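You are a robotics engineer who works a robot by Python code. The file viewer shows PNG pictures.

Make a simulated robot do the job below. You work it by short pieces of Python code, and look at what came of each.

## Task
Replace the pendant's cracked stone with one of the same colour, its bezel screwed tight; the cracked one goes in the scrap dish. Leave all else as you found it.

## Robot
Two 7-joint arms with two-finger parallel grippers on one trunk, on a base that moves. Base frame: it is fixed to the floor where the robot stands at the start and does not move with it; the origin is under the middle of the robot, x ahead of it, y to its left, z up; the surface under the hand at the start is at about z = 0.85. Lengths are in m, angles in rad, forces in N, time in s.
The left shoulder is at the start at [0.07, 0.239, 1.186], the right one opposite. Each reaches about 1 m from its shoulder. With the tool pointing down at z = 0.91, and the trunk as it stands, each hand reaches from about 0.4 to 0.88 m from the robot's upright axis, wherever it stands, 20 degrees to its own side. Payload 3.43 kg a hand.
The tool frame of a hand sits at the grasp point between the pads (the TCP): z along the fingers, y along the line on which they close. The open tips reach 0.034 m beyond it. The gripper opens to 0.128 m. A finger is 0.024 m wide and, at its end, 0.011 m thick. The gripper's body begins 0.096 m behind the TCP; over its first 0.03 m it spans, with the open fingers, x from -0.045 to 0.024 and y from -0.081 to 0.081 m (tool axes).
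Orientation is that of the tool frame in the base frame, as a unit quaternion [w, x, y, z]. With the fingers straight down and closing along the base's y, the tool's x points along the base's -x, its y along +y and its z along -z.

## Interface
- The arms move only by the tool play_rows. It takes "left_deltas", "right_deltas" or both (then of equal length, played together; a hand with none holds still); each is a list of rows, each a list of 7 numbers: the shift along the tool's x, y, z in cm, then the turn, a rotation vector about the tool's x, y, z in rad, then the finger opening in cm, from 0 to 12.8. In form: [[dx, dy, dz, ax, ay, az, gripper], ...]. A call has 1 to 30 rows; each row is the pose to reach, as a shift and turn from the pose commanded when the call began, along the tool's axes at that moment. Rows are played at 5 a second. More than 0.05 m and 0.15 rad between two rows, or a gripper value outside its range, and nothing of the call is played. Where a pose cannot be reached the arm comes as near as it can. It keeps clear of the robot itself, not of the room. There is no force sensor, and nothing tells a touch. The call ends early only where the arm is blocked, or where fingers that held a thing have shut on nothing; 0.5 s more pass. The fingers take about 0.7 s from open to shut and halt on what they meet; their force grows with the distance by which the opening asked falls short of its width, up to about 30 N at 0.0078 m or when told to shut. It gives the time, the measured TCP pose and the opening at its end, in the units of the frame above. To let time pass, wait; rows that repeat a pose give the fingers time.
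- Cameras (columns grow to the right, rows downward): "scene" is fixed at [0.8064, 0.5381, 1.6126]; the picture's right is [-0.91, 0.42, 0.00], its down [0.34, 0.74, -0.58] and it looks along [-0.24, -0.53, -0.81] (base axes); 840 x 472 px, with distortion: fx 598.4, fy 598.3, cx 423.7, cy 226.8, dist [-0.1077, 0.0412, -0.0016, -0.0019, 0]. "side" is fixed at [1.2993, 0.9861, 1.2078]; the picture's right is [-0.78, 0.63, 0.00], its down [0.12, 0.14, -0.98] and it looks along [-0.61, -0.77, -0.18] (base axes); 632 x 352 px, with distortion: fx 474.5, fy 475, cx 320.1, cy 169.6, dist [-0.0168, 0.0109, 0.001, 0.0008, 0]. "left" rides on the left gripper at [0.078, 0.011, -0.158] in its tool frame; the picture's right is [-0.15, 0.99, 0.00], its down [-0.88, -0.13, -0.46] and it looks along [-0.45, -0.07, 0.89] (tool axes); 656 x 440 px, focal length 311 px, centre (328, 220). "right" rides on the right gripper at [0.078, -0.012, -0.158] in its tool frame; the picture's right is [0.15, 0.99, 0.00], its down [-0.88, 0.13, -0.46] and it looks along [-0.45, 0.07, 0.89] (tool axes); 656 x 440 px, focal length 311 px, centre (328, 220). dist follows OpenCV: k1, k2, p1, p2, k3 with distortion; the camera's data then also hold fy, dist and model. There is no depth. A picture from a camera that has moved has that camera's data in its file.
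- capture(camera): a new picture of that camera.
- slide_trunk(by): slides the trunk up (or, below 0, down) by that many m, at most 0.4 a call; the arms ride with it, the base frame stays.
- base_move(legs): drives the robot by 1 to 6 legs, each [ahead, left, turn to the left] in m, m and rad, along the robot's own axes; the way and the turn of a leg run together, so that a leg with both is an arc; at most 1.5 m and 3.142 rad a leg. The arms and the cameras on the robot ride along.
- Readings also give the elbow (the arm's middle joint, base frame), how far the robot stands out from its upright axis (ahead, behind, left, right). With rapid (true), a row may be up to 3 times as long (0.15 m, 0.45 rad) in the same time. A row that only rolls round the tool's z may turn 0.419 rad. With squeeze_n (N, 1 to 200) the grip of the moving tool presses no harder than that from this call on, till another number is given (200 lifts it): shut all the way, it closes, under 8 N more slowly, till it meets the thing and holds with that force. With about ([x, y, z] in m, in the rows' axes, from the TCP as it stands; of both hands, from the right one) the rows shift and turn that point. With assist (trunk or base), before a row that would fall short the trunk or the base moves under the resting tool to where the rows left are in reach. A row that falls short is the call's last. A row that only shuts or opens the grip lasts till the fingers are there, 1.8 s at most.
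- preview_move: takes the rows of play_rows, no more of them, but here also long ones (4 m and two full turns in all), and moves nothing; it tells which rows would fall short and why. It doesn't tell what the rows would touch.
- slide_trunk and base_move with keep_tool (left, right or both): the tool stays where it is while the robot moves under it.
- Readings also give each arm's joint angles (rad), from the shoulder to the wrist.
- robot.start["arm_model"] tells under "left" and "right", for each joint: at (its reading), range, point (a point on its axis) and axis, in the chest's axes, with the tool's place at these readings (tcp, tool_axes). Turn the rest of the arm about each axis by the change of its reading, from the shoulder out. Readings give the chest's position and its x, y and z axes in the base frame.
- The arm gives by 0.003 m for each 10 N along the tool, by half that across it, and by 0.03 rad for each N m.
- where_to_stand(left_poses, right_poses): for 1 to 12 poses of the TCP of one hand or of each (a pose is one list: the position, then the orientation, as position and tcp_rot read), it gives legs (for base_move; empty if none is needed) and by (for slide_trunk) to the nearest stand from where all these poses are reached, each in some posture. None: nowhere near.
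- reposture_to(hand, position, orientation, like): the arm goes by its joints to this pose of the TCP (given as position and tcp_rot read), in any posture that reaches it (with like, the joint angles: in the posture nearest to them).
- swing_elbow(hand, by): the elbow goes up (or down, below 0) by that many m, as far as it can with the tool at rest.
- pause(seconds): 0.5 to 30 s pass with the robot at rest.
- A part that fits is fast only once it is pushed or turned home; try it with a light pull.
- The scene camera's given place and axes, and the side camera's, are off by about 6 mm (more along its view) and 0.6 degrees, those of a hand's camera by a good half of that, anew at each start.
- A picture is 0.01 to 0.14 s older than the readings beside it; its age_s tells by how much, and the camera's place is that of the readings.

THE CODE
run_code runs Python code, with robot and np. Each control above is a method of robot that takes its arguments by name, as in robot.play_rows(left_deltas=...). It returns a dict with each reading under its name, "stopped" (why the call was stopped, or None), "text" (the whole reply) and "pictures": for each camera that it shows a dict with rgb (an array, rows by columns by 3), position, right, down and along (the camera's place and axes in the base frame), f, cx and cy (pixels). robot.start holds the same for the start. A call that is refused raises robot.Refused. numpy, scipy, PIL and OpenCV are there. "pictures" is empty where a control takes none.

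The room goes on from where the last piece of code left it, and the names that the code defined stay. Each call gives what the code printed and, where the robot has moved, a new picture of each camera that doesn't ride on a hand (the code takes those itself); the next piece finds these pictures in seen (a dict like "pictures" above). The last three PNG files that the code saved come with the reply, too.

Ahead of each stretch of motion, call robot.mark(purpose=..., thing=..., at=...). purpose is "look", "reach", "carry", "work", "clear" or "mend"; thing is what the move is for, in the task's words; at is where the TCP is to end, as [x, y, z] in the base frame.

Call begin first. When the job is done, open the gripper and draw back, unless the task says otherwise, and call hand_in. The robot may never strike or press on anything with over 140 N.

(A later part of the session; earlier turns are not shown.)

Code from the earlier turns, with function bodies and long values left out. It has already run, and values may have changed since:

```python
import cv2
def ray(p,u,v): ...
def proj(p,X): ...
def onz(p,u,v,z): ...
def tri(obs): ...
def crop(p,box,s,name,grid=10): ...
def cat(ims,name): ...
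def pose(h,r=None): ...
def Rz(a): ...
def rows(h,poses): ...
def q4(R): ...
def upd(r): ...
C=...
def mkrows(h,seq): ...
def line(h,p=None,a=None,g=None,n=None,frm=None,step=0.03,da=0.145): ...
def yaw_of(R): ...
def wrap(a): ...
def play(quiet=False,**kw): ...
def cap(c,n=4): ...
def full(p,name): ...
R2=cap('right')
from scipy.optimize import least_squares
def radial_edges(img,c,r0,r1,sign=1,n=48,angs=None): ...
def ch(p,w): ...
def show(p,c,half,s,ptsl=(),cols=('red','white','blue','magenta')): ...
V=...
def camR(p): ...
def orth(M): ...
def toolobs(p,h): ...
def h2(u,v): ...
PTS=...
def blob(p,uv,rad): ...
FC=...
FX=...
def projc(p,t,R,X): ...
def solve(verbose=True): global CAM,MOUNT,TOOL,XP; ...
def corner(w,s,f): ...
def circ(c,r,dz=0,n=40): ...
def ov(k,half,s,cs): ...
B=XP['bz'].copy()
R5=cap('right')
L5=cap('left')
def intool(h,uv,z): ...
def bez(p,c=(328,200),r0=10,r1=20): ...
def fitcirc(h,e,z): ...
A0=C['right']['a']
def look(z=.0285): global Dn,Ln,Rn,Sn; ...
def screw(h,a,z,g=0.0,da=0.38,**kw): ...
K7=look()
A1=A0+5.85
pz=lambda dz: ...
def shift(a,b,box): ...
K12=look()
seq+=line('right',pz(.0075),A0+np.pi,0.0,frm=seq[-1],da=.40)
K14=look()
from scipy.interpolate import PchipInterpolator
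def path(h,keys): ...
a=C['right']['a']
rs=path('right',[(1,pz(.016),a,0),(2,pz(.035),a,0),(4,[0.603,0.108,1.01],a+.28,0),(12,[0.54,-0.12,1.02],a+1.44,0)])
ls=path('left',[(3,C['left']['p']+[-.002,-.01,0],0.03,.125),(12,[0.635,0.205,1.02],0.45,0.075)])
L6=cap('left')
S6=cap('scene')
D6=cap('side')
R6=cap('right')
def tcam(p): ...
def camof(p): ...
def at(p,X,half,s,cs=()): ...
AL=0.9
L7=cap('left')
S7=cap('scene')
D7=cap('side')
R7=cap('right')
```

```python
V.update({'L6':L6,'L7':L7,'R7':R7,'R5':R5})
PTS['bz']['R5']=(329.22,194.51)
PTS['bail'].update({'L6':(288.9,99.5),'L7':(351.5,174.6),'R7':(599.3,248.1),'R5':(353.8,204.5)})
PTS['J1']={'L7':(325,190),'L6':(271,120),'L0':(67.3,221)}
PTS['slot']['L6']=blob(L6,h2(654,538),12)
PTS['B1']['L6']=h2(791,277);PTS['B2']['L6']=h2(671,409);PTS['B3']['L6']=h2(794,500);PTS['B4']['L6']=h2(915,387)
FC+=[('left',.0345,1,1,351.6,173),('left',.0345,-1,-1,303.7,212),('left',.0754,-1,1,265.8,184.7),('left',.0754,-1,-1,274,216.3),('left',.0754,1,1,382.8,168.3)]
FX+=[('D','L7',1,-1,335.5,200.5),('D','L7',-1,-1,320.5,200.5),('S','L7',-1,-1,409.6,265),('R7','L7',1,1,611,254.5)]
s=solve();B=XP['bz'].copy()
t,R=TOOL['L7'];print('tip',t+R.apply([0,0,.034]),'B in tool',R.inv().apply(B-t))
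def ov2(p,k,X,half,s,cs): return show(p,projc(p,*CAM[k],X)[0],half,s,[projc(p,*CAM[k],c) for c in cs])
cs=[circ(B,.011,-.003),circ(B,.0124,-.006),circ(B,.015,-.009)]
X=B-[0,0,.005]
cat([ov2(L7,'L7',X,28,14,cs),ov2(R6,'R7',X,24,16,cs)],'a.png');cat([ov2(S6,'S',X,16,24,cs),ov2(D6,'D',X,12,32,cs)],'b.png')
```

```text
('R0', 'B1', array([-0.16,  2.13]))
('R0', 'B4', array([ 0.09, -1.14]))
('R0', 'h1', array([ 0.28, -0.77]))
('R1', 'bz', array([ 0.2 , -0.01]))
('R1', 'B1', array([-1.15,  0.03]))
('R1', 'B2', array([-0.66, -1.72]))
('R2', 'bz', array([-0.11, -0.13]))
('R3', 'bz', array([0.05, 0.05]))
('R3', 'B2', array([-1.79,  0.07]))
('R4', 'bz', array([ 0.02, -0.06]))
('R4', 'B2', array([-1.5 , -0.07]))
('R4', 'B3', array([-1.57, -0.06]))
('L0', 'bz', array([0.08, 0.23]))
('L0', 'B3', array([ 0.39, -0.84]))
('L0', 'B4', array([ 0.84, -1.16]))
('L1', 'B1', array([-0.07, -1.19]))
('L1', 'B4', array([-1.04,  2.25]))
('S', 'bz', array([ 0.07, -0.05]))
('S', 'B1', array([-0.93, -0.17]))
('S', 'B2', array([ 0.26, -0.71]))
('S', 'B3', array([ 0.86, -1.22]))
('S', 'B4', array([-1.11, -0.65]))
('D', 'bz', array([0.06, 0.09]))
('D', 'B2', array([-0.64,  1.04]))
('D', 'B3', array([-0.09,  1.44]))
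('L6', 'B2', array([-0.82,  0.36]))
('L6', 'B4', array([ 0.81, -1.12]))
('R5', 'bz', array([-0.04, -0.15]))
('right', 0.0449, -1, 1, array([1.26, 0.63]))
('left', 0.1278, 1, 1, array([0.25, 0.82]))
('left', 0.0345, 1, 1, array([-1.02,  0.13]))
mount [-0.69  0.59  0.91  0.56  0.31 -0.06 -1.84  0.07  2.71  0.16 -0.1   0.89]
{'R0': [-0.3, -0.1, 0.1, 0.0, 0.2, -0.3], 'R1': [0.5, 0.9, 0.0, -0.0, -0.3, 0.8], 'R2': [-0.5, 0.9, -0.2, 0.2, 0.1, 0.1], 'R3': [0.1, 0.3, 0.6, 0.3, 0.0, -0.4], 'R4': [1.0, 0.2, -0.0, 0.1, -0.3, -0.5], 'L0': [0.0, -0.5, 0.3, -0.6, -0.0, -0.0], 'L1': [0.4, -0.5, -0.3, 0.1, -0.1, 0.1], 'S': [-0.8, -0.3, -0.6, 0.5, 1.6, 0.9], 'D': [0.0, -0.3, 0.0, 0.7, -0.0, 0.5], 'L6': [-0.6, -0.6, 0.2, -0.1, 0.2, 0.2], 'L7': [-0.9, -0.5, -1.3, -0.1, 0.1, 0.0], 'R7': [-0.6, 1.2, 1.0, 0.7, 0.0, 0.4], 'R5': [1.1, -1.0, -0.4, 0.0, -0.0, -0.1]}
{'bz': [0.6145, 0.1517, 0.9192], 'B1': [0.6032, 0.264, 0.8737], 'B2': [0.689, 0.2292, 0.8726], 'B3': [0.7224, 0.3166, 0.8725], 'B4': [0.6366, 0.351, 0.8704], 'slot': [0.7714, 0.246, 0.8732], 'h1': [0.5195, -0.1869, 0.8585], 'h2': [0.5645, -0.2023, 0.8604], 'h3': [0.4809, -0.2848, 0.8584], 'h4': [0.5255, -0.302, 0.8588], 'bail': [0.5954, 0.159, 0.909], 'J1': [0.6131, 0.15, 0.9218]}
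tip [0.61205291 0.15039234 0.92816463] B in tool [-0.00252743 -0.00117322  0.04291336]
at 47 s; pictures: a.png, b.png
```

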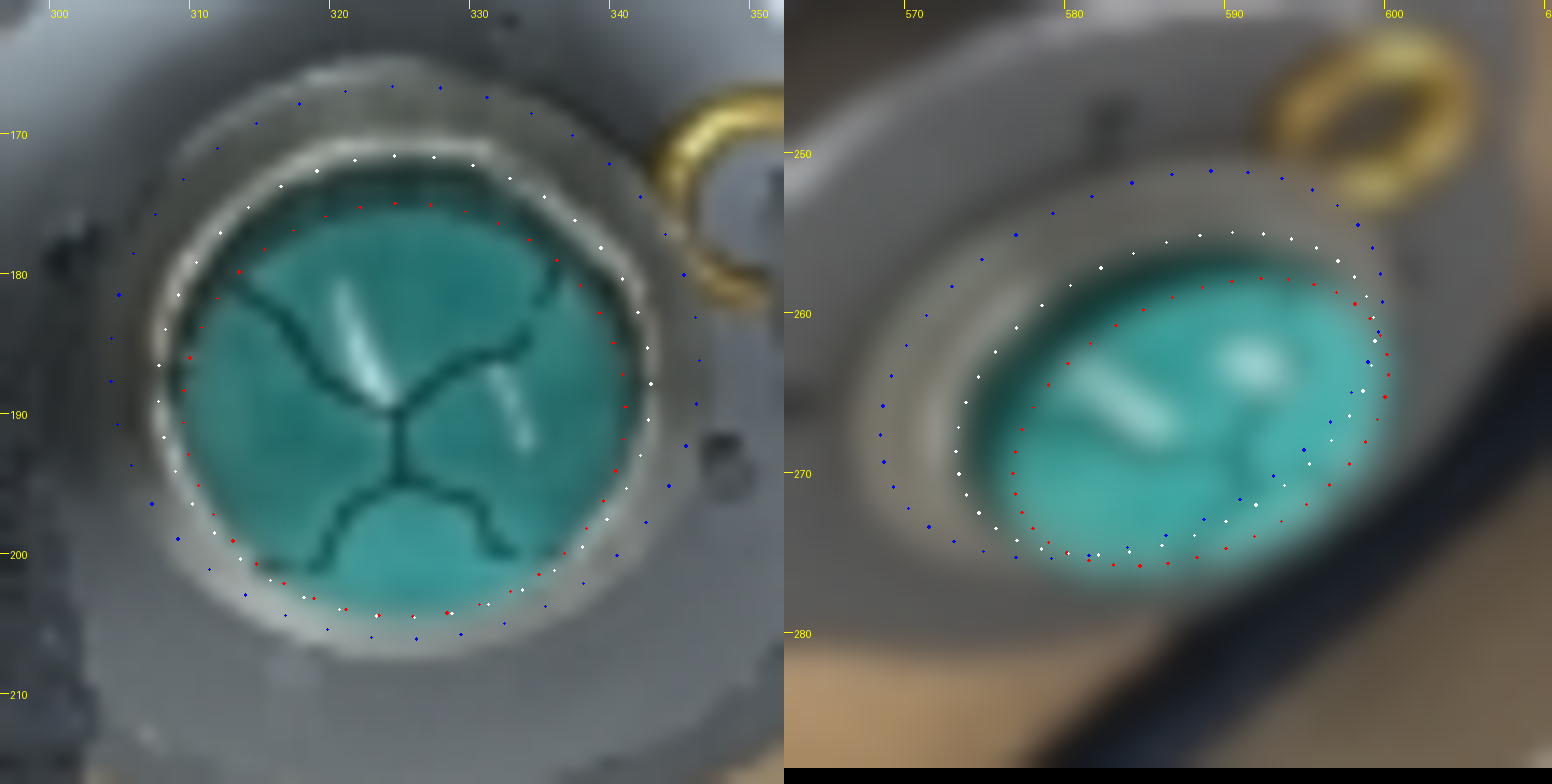

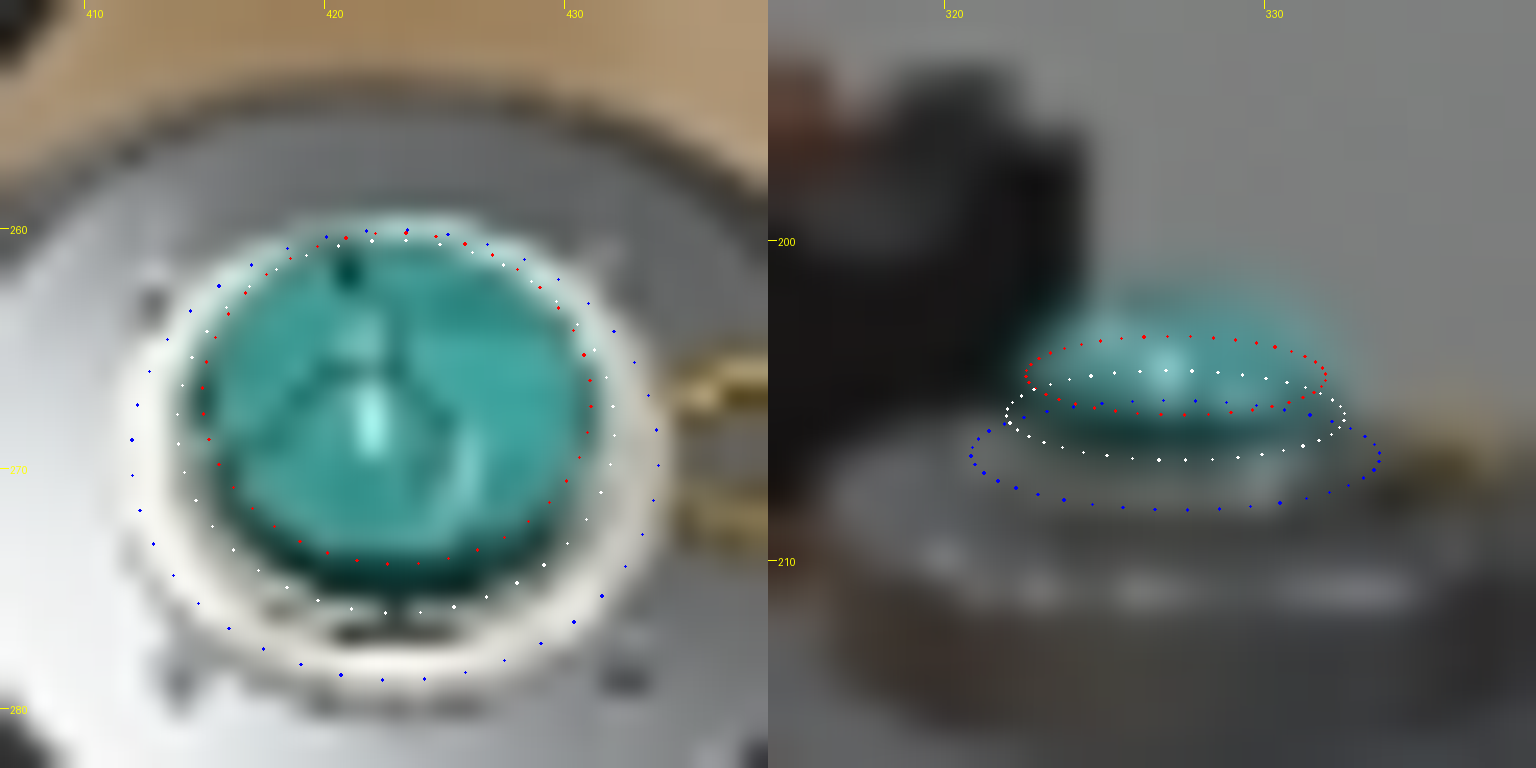

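```python
t,R=TOOL['L7'];tip=t+R.apply([0,0,.034]);d=B-[0,0,.0057]-tip;print(d)
p0=C['left']['p'].copy()
r=play(left=[(p0+d*[.9,.9,.35],AL,.030),(p0+d*[1,1,.75],AL,.027),(p0+d,AL,.027)])
def teal_edge(p,c,r0=11,r1=21):
    for _ in range(2):
        e=radial_edges(ch(p,[1,-.5,-.5]),c,r0,r1);el=cv2.fitEllipse(e.astype(np.float32));c=el[0]
    return el,e
def lookL(X=None,z=.031,c=(326,198)):
    X=B if X is None else X
    L=cap('left');S=cap('scene');D=cap('side');Rr=cap('right')
    try:
        el,e=teal_edge(L,c);print(np.round(el[0],2),np.round(el[1],2),(fitcirc('left',e,z)*1000).round(2))
    except Exception as ex: e=[];print(ex)
    t,R=toolobs(L,'left');print('obs',t.round(4),'obs-cmd',((t-C['left']['p'])*1000).round(1))
    cat([show(L,(326,192),42,10,[e]),at(Rr,X,38,10)],'a.png');cat([at(S,X,30,13),at(D,X,18,21)],'b.png')
    return L,S,D,Rr
M8=lookL()
print('side',shift(D7,M8[2],(300,120,360,190)))
```

```text
[ 0.00246905  0.00126187 -0.01461761]
left t 47.6 cmd [0.6177 0.1535 0.9464] 0.9 err mm [-1.2 -0.5  0. ] rot err [ 0.005  0.004 -0.007] w 0.0277 q [1.48, 0.641, -1.459, 2.073, 1.534, -1.658, 2.323] trunk [-0.666, 0.274]
[326.19 192.33] [30.8  33.59] [ 1.45  0.08 10.76]
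obs [0.6155 0.1535 0.947 ] obs-cmd [-2.2  0.   0.6]
side [-0.47  6.26]
at 48 s; pictures: scene, side, a.png, b.png
```

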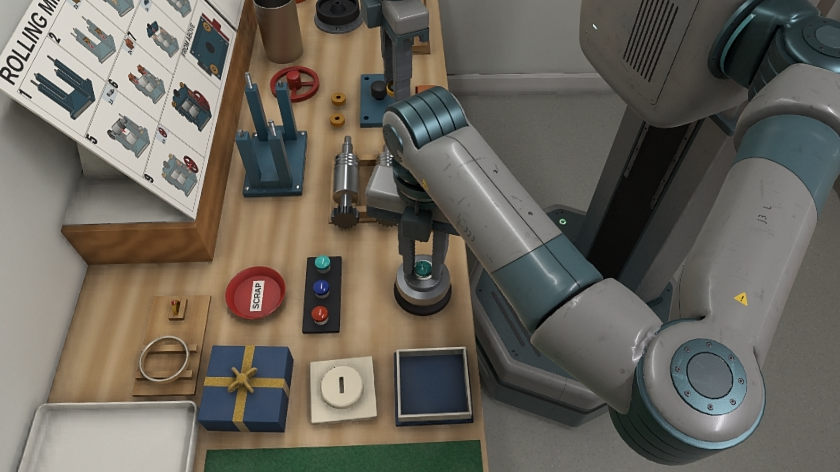

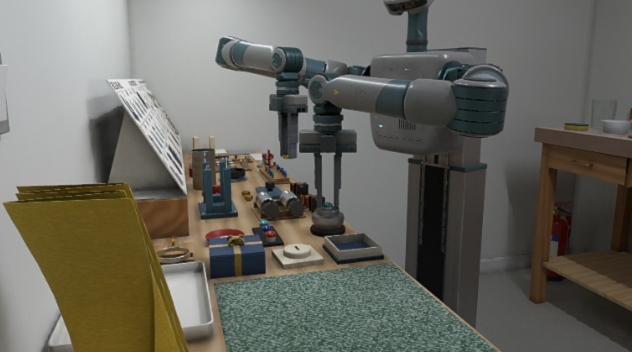

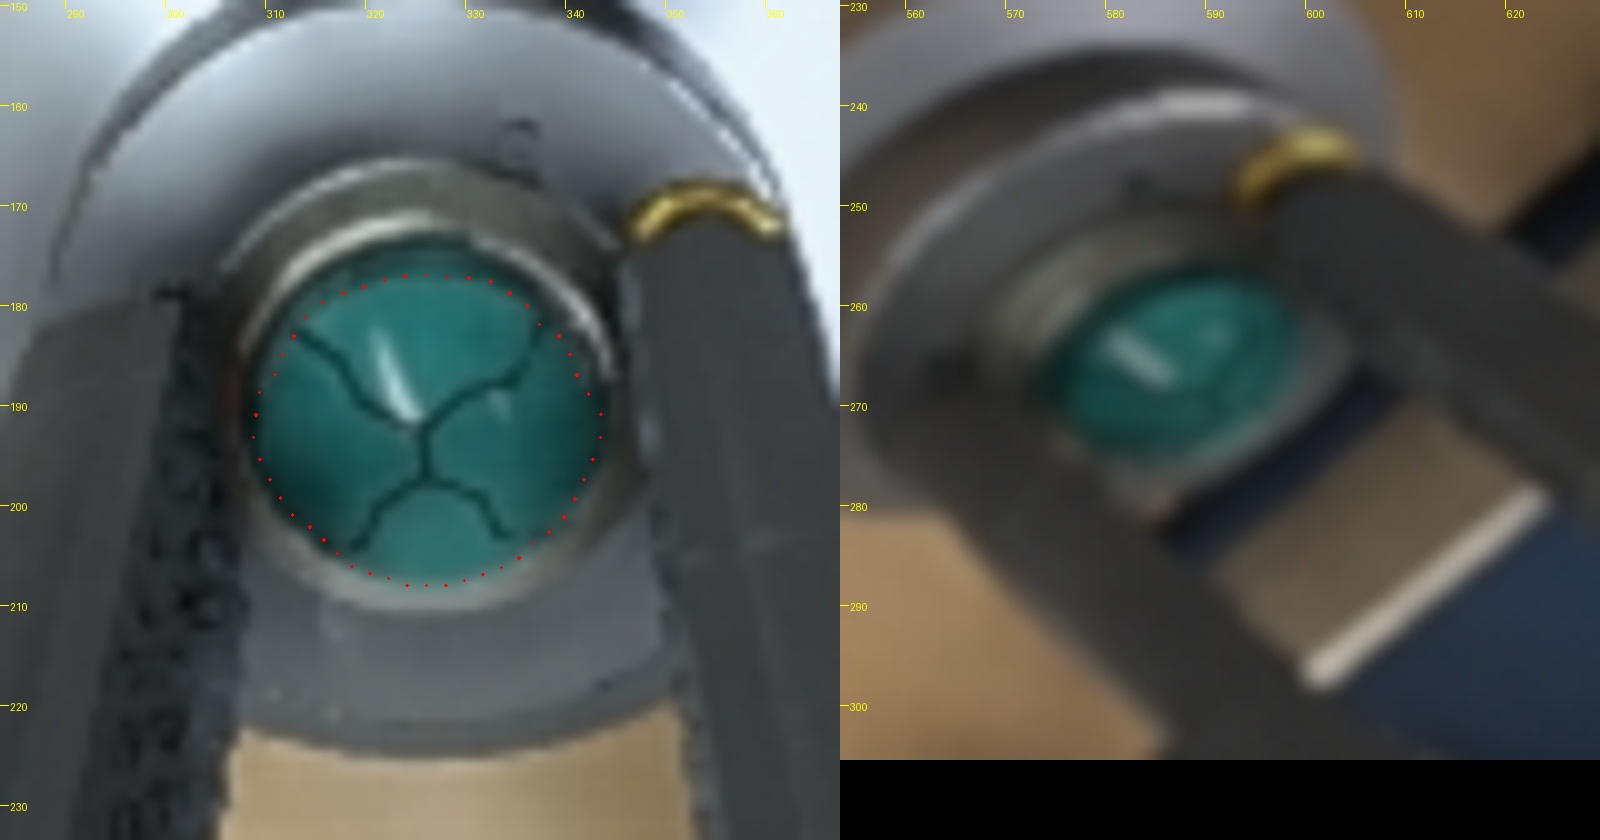

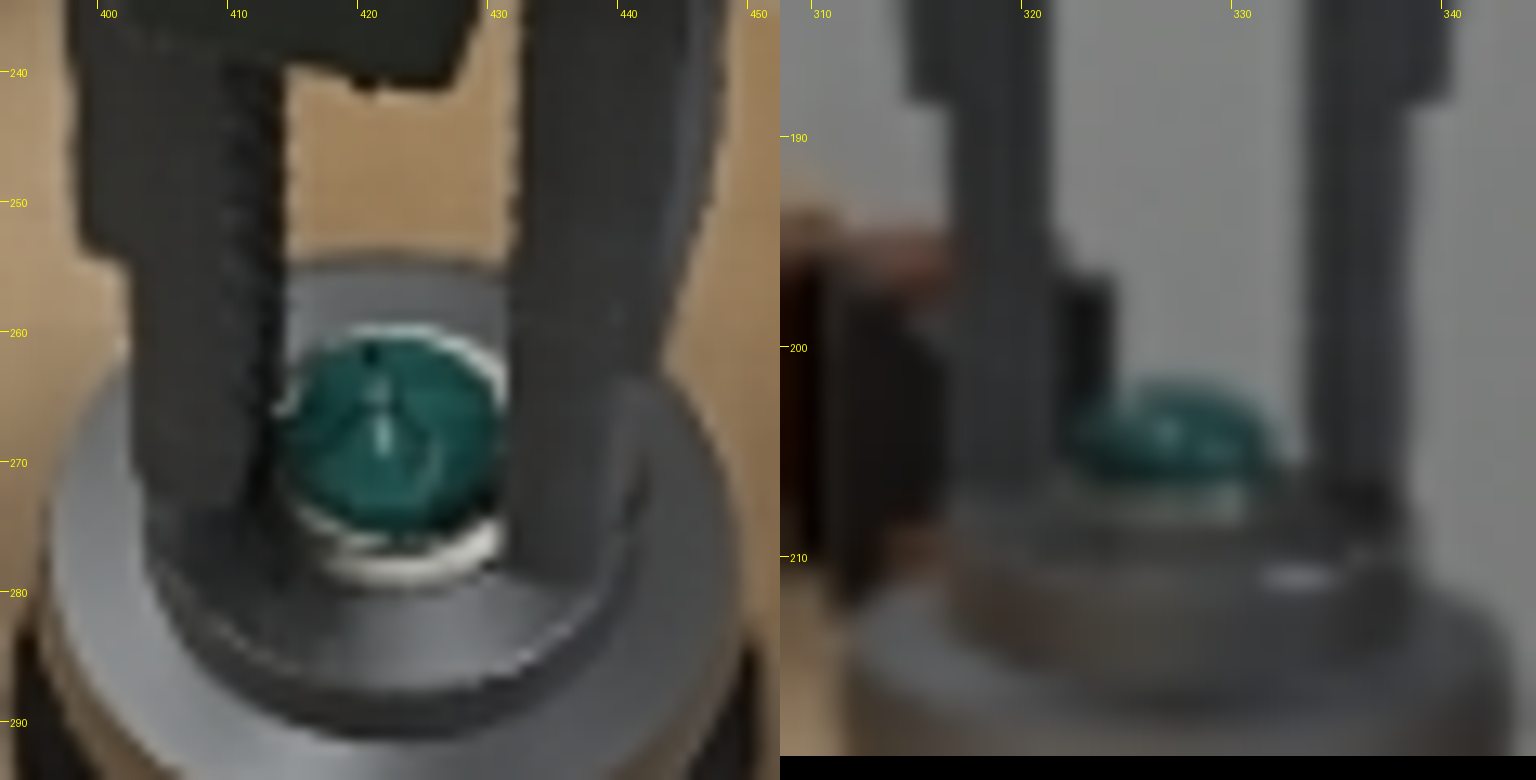

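```python
PS=C['left']['p'].copy()
r=play(left=[(PS,AL,0.0)],squeeze_n=12)
M9=lookL()
# spare stone and dish from the pictures so far
def sil(p,k,X):
    c=projc(p,*CAM[k],X)[0];return c
T0=tri([(L7,153.2,197.8),(L6,171,197.5),(V['R3'],478,35.5)])[0];print(T0)
```

```text
left t 48.8 cmd [0.6177 0.1535 0.9464] 0.9 err mm [-1.2 -0.7  0.5] rot err [ 0.002  0.001 -0.002] w 0.021 q [1.48, 0.642, -1.457, 2.073, 1.532, -1.658, 2.325] trunk [-0.666, 0.274]
[326.12 192.73] [31.07 31.58] [ 1.21  0.06 10.59]
obs [0.6155 0.1533 0.9475] obs-cmd [-2.1 -0.2  1.1]
[0.73847409 0.05650149 0.86647853]
at 49 s; pictures: scene, side, a.png, b.png
```

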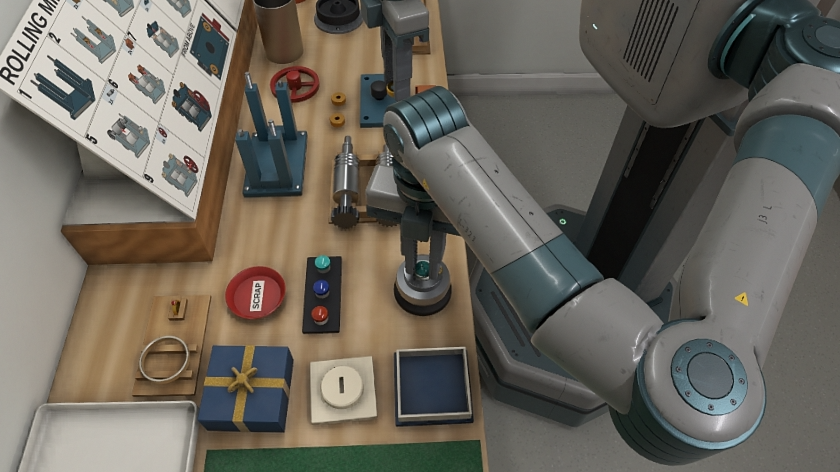

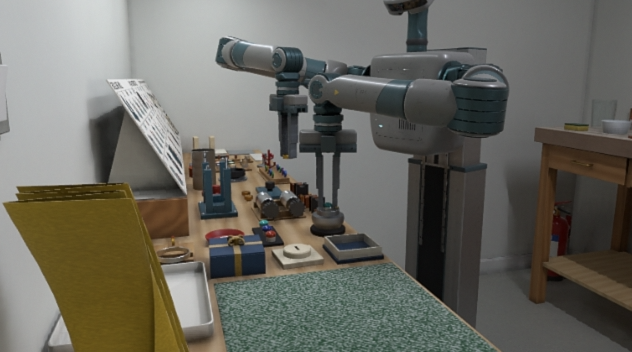

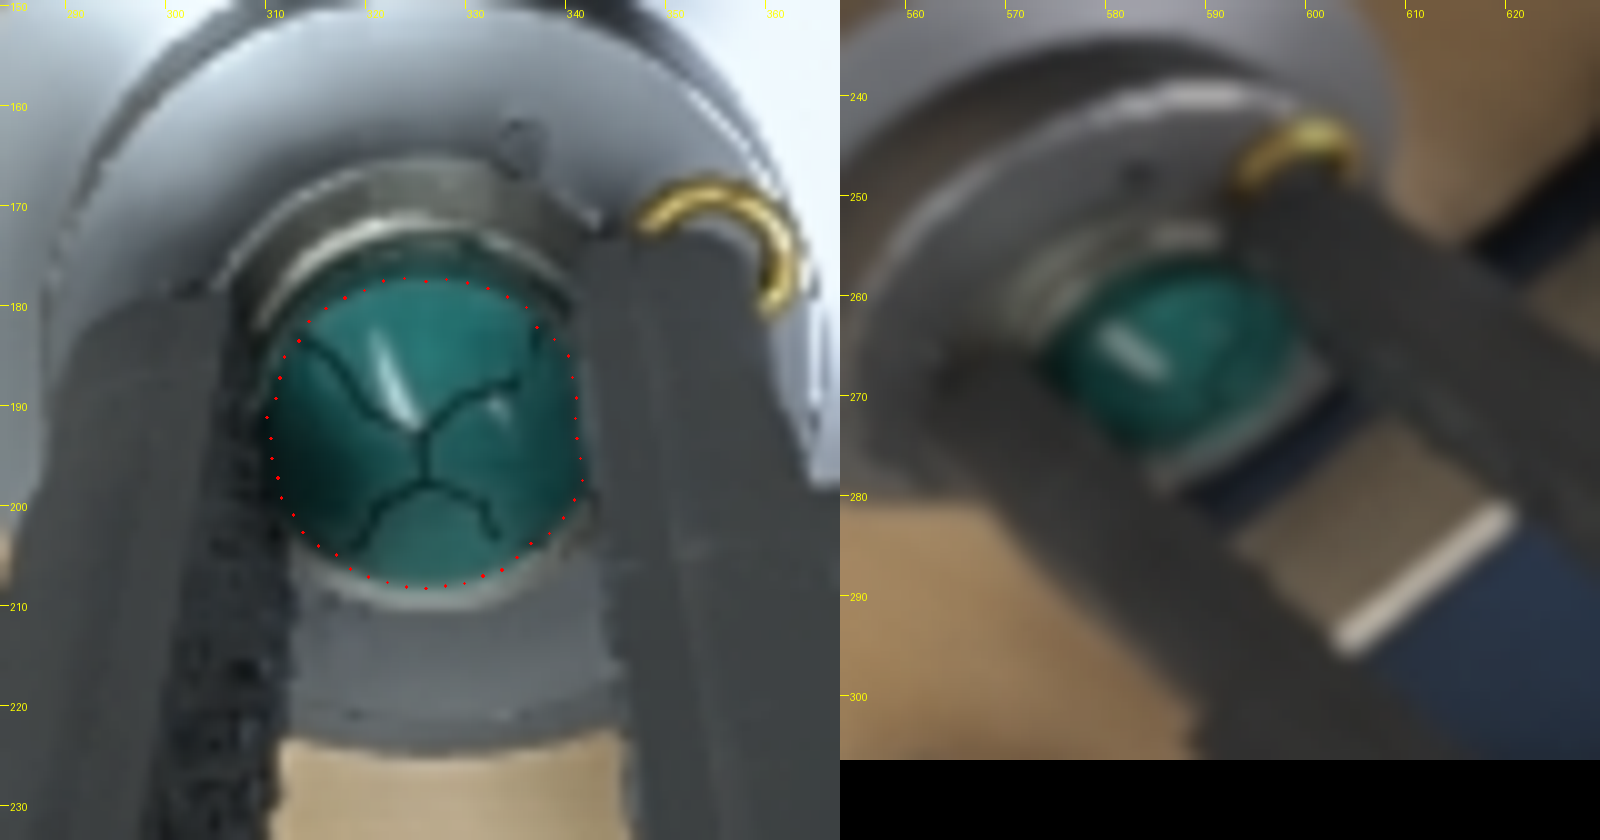

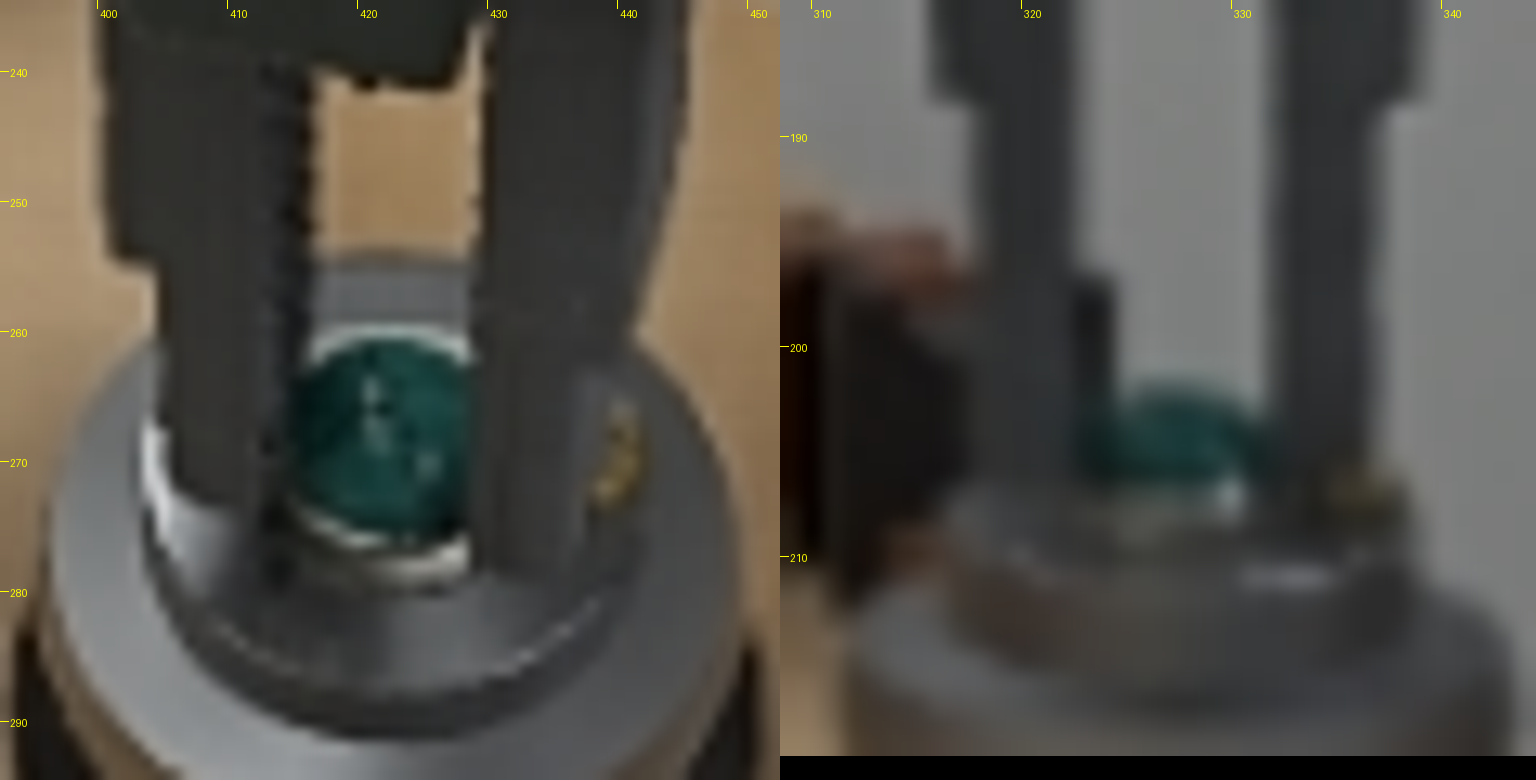

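```python
def tri2(obs):
    f=lambda X:np.concatenate([projc(p,*K,X)[0]-np.array(uv) for p,K,uv in obs])
    s=least_squares(f,[0.8,0.1,0.86],x_scale=1e-3);return s.x,f(s.x).round(1)
def diag(q):
    q=[np.array([*p,1.]) for p in q];x=np.cross(np.cross(q[0],q[2]),np.cross(q[1],q[3]));return x[:2]/x[2]
lab={'L7':h2(*diag([(186,491),(211,478),(279,553),(254,565)])),'R2':h2(*diag([(1023,356),(1045,371),(984,437),(963,423)])),
     'L1':h2(*diag([(135,549),(208,563),(210,583),(137,569)])),'S':diag([(260,305),(328,304),(307,487),(240,489)])/6+[209.5,229.5]}
DISH,e=tri2([(V[k],CAM[k],uv) for k,uv in lab.items()]);print(DISH,e)
te={'L7':(153.2,197.8),'L6':(171,197.5),'R3':(478,35.5),'S':(322.2,261.8),'L0':(78.3,288.5),'D':(263.4,222.6)}
T0,e=tri2([(V[k],CAM[k],uv) for k,uv in te.items()]);print(T0,e)
robot.mark(purpose='carry',thing='cracked stone',at=[float(DISH[0]),float(DISH[1]),float(DISH[2]+.039)])
seq=path('left',[(1,PS+[0,0,.005],AL,0),(2,PS+[0,0,.018],AL,0),(4,PS+[.045,-.016,.032],AL,0),(8,[.80,.087,.965],AL,0),(11,[DISH[0]+.002,DISH[1],.925],AL,0)])
print(robot.preview_move(left_deltas=mkrows('left',seq+[(np.array([DISH[0],DISH[1],.89]),AL,0)]))['text'])
r=play(left=seq)
L10=cap('left');full(L10,'l.png');S10=cap('scene');D10=cap('side');R10=cap('right')
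cat([show(L10,(326,185),65,6),at(R10,B,26,14)],'a.png');cat([at(S10,B,20,18),at(D10,DISH+[0,0,.03],30,12)],'b.png')
```

```text
[0.83672189 0.06376587 0.85316968] [-0.3  0.4 -0.2 -0.5  0.2 -0.7 -0.5 -0.6]
[0.73339023 0.05969586 0.87186065] [-0.3 -0.   0.3 -0.3 -0.1  0.4 -0.4 -0.1  0.6  0.6  0.1 -0.2]
every row is in reach
left t 51.6 cmd [0.8387 0.0638 0.925 ] 0.9 err mm [-1.7 -3.4  1. ] rot err [ 0.003  0.004 -0.005] w 0.021 q [1.494, 0.201, -1.475, 1.096, 1.464, -1.607, 1.787] trunk [-0.666, 0.274]
at 52 s; pictures: scene, side, l.png, a.png, b.png
```

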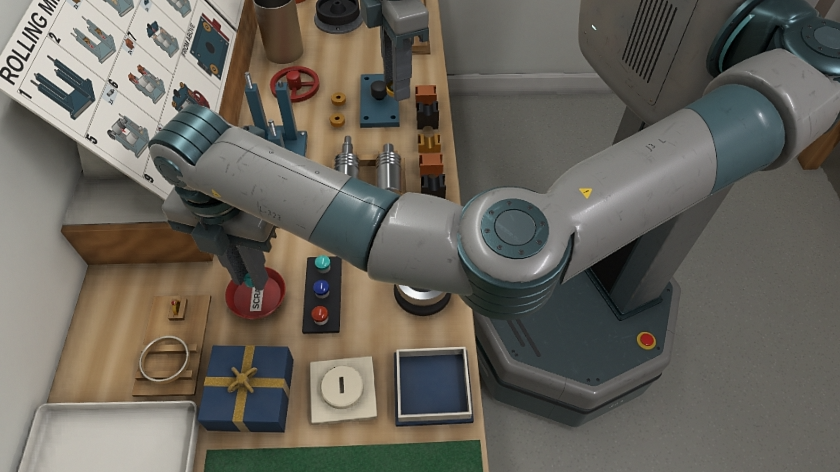

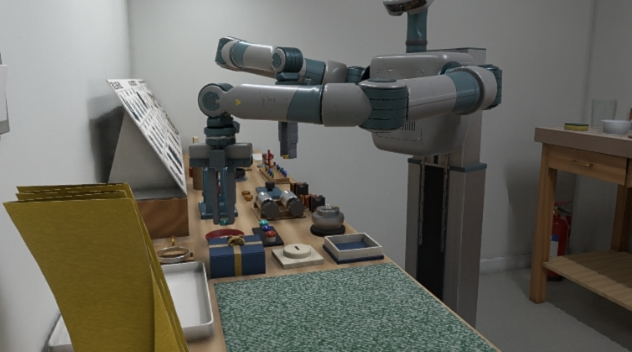

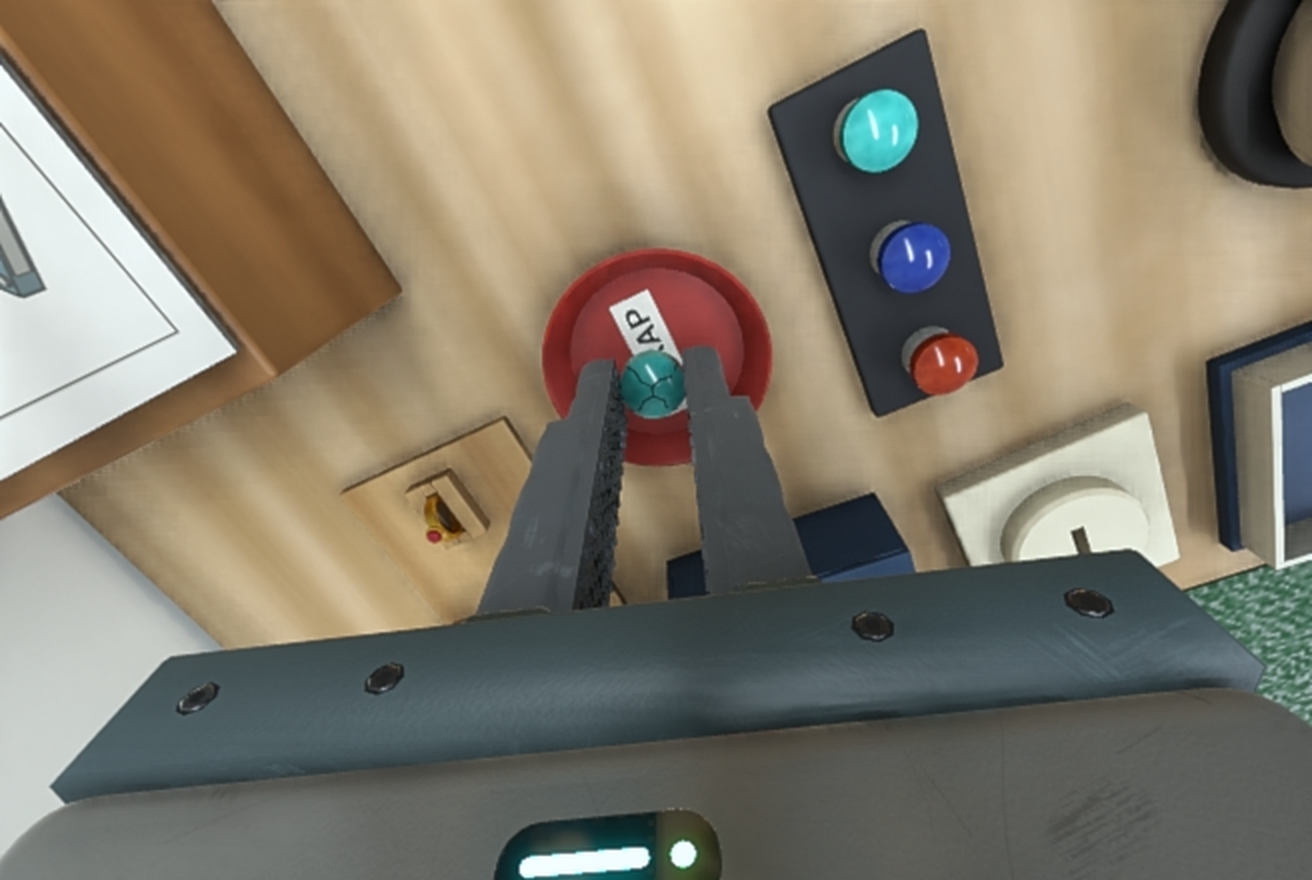

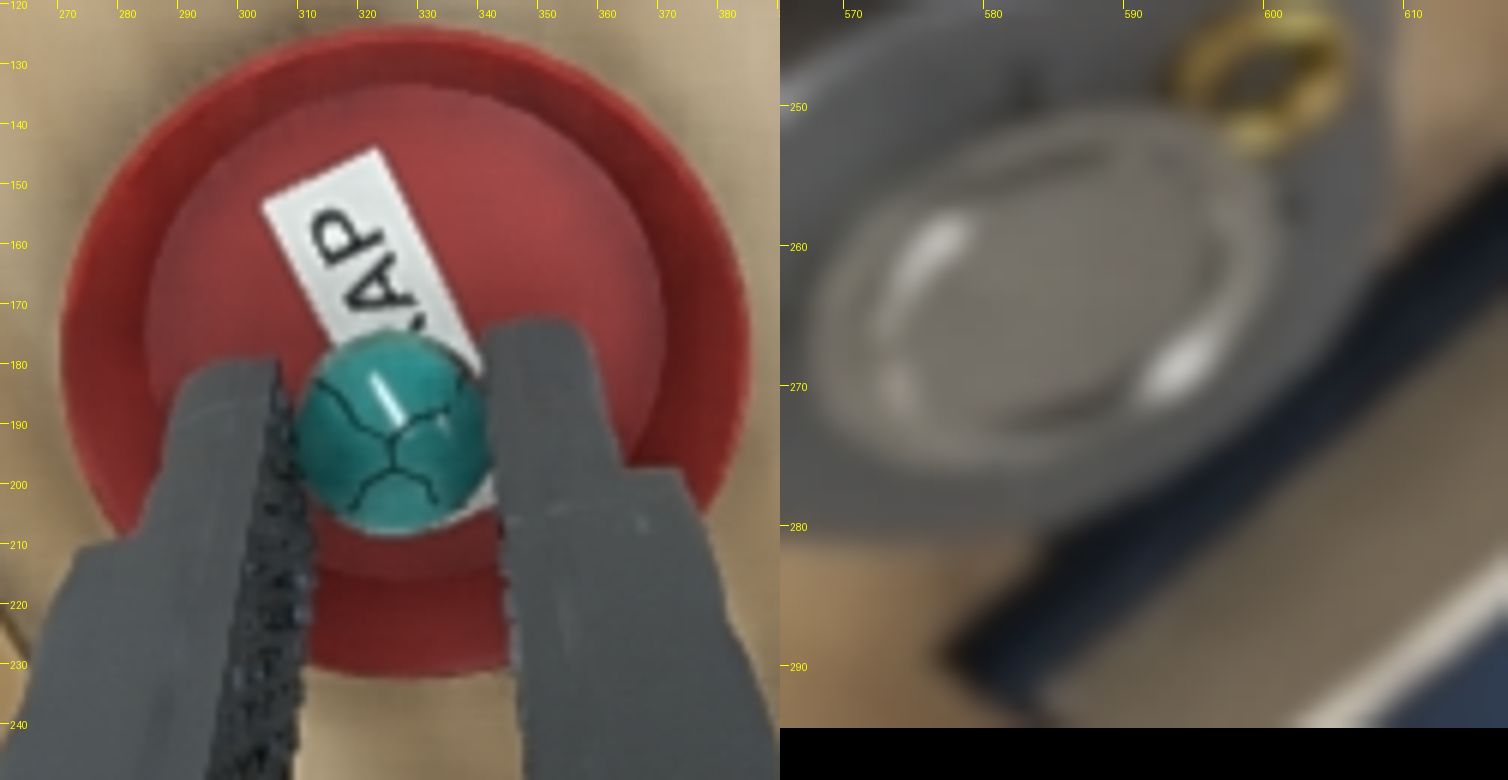

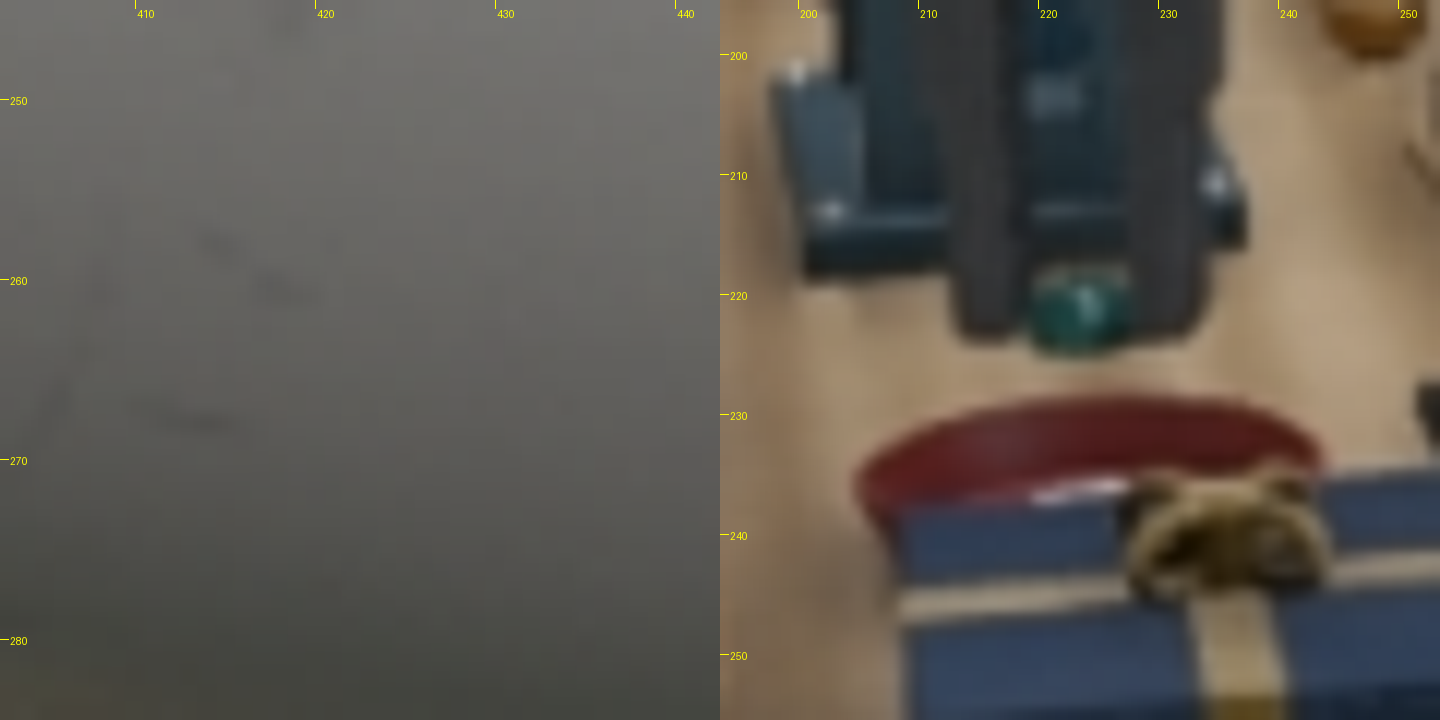

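```python
t,R=toolobs(L10,'left');tip=t+R.apply([0,0,.034]);print(tip)
print(tri2([(L10,tcam(L10),(303.8,153)),(L7,CAM['L7'],h2(186,491)),(R2,CAM['R2'],h2(984,437))]))
d=DISH+[0,0,.004]-tip;print(d)
p0=C['left']['p'].copy();PD=p0+d
r=play(left=[(p0+d*[.8,.8,.5],AL,0),(p0+d*[1,1,.88],AL,0),(PD,AL,0),(PD,AL,.028)])
robot.mark(purpose='reach',thing='stone of the same colour',at=[float(T0[0]),float(T0[1]),0.902])
PT=np.array([T0[0]+.002,T0[1]+.002,0.918])
r=play(left=path('left',[(1,PD+[0,0,.015],AL,.028),(2,PD+[-.003,0,.036],AL,.028),(4,[.78,.063,.93],AL,.034),(6,PT+[.002,0,.007],AL,.034),(7,PT,AL,.034)]))
L11=cap('left');full(L11,'l.png');S11=cap('scene');D11=cap('side');R11=cap('right')
cat([show(L11,(326,190),42,10),at(R11,T0,30,12)],'a.png');cat([at(S11,T0,30,12),at(D11,T0,18,21)],'b.png')
```

```text
[0.83705483 0.06160646 0.89276569]
(array([0.83658828, 0.03771615, 0.8522334 ]), array([-0.2, -1. , -0.7,  0.7,  0.3, -1.9]))
[-0.00033294  0.00215941 -0.03559601]
left t 52.8 cmd [0.8384 0.0659 0.8894] 0.9 err mm [-0.3 -2.8  1.3] rot err [ 0.003  0.004 -0.005] w 0.0278 q [1.456, 0.202, -1.506, 1.089, 1.449, -1.557, 1.78] trunk [-0.666, 0.274]
left t 54.7 cmd [0.7354 0.0617 0.918 ] 0.9 err mm [-1.4 -1.3 -0.2] rot err [ 0.002  0.001 -0.004] w 0.0338 q [1.471, 0.347, -1.494, 1.571, 1.473, -1.613, 2.115] trunk [-0.666, 0.274]
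at 55 s; pictures: scene, side, l.png, a.png, b.png
```

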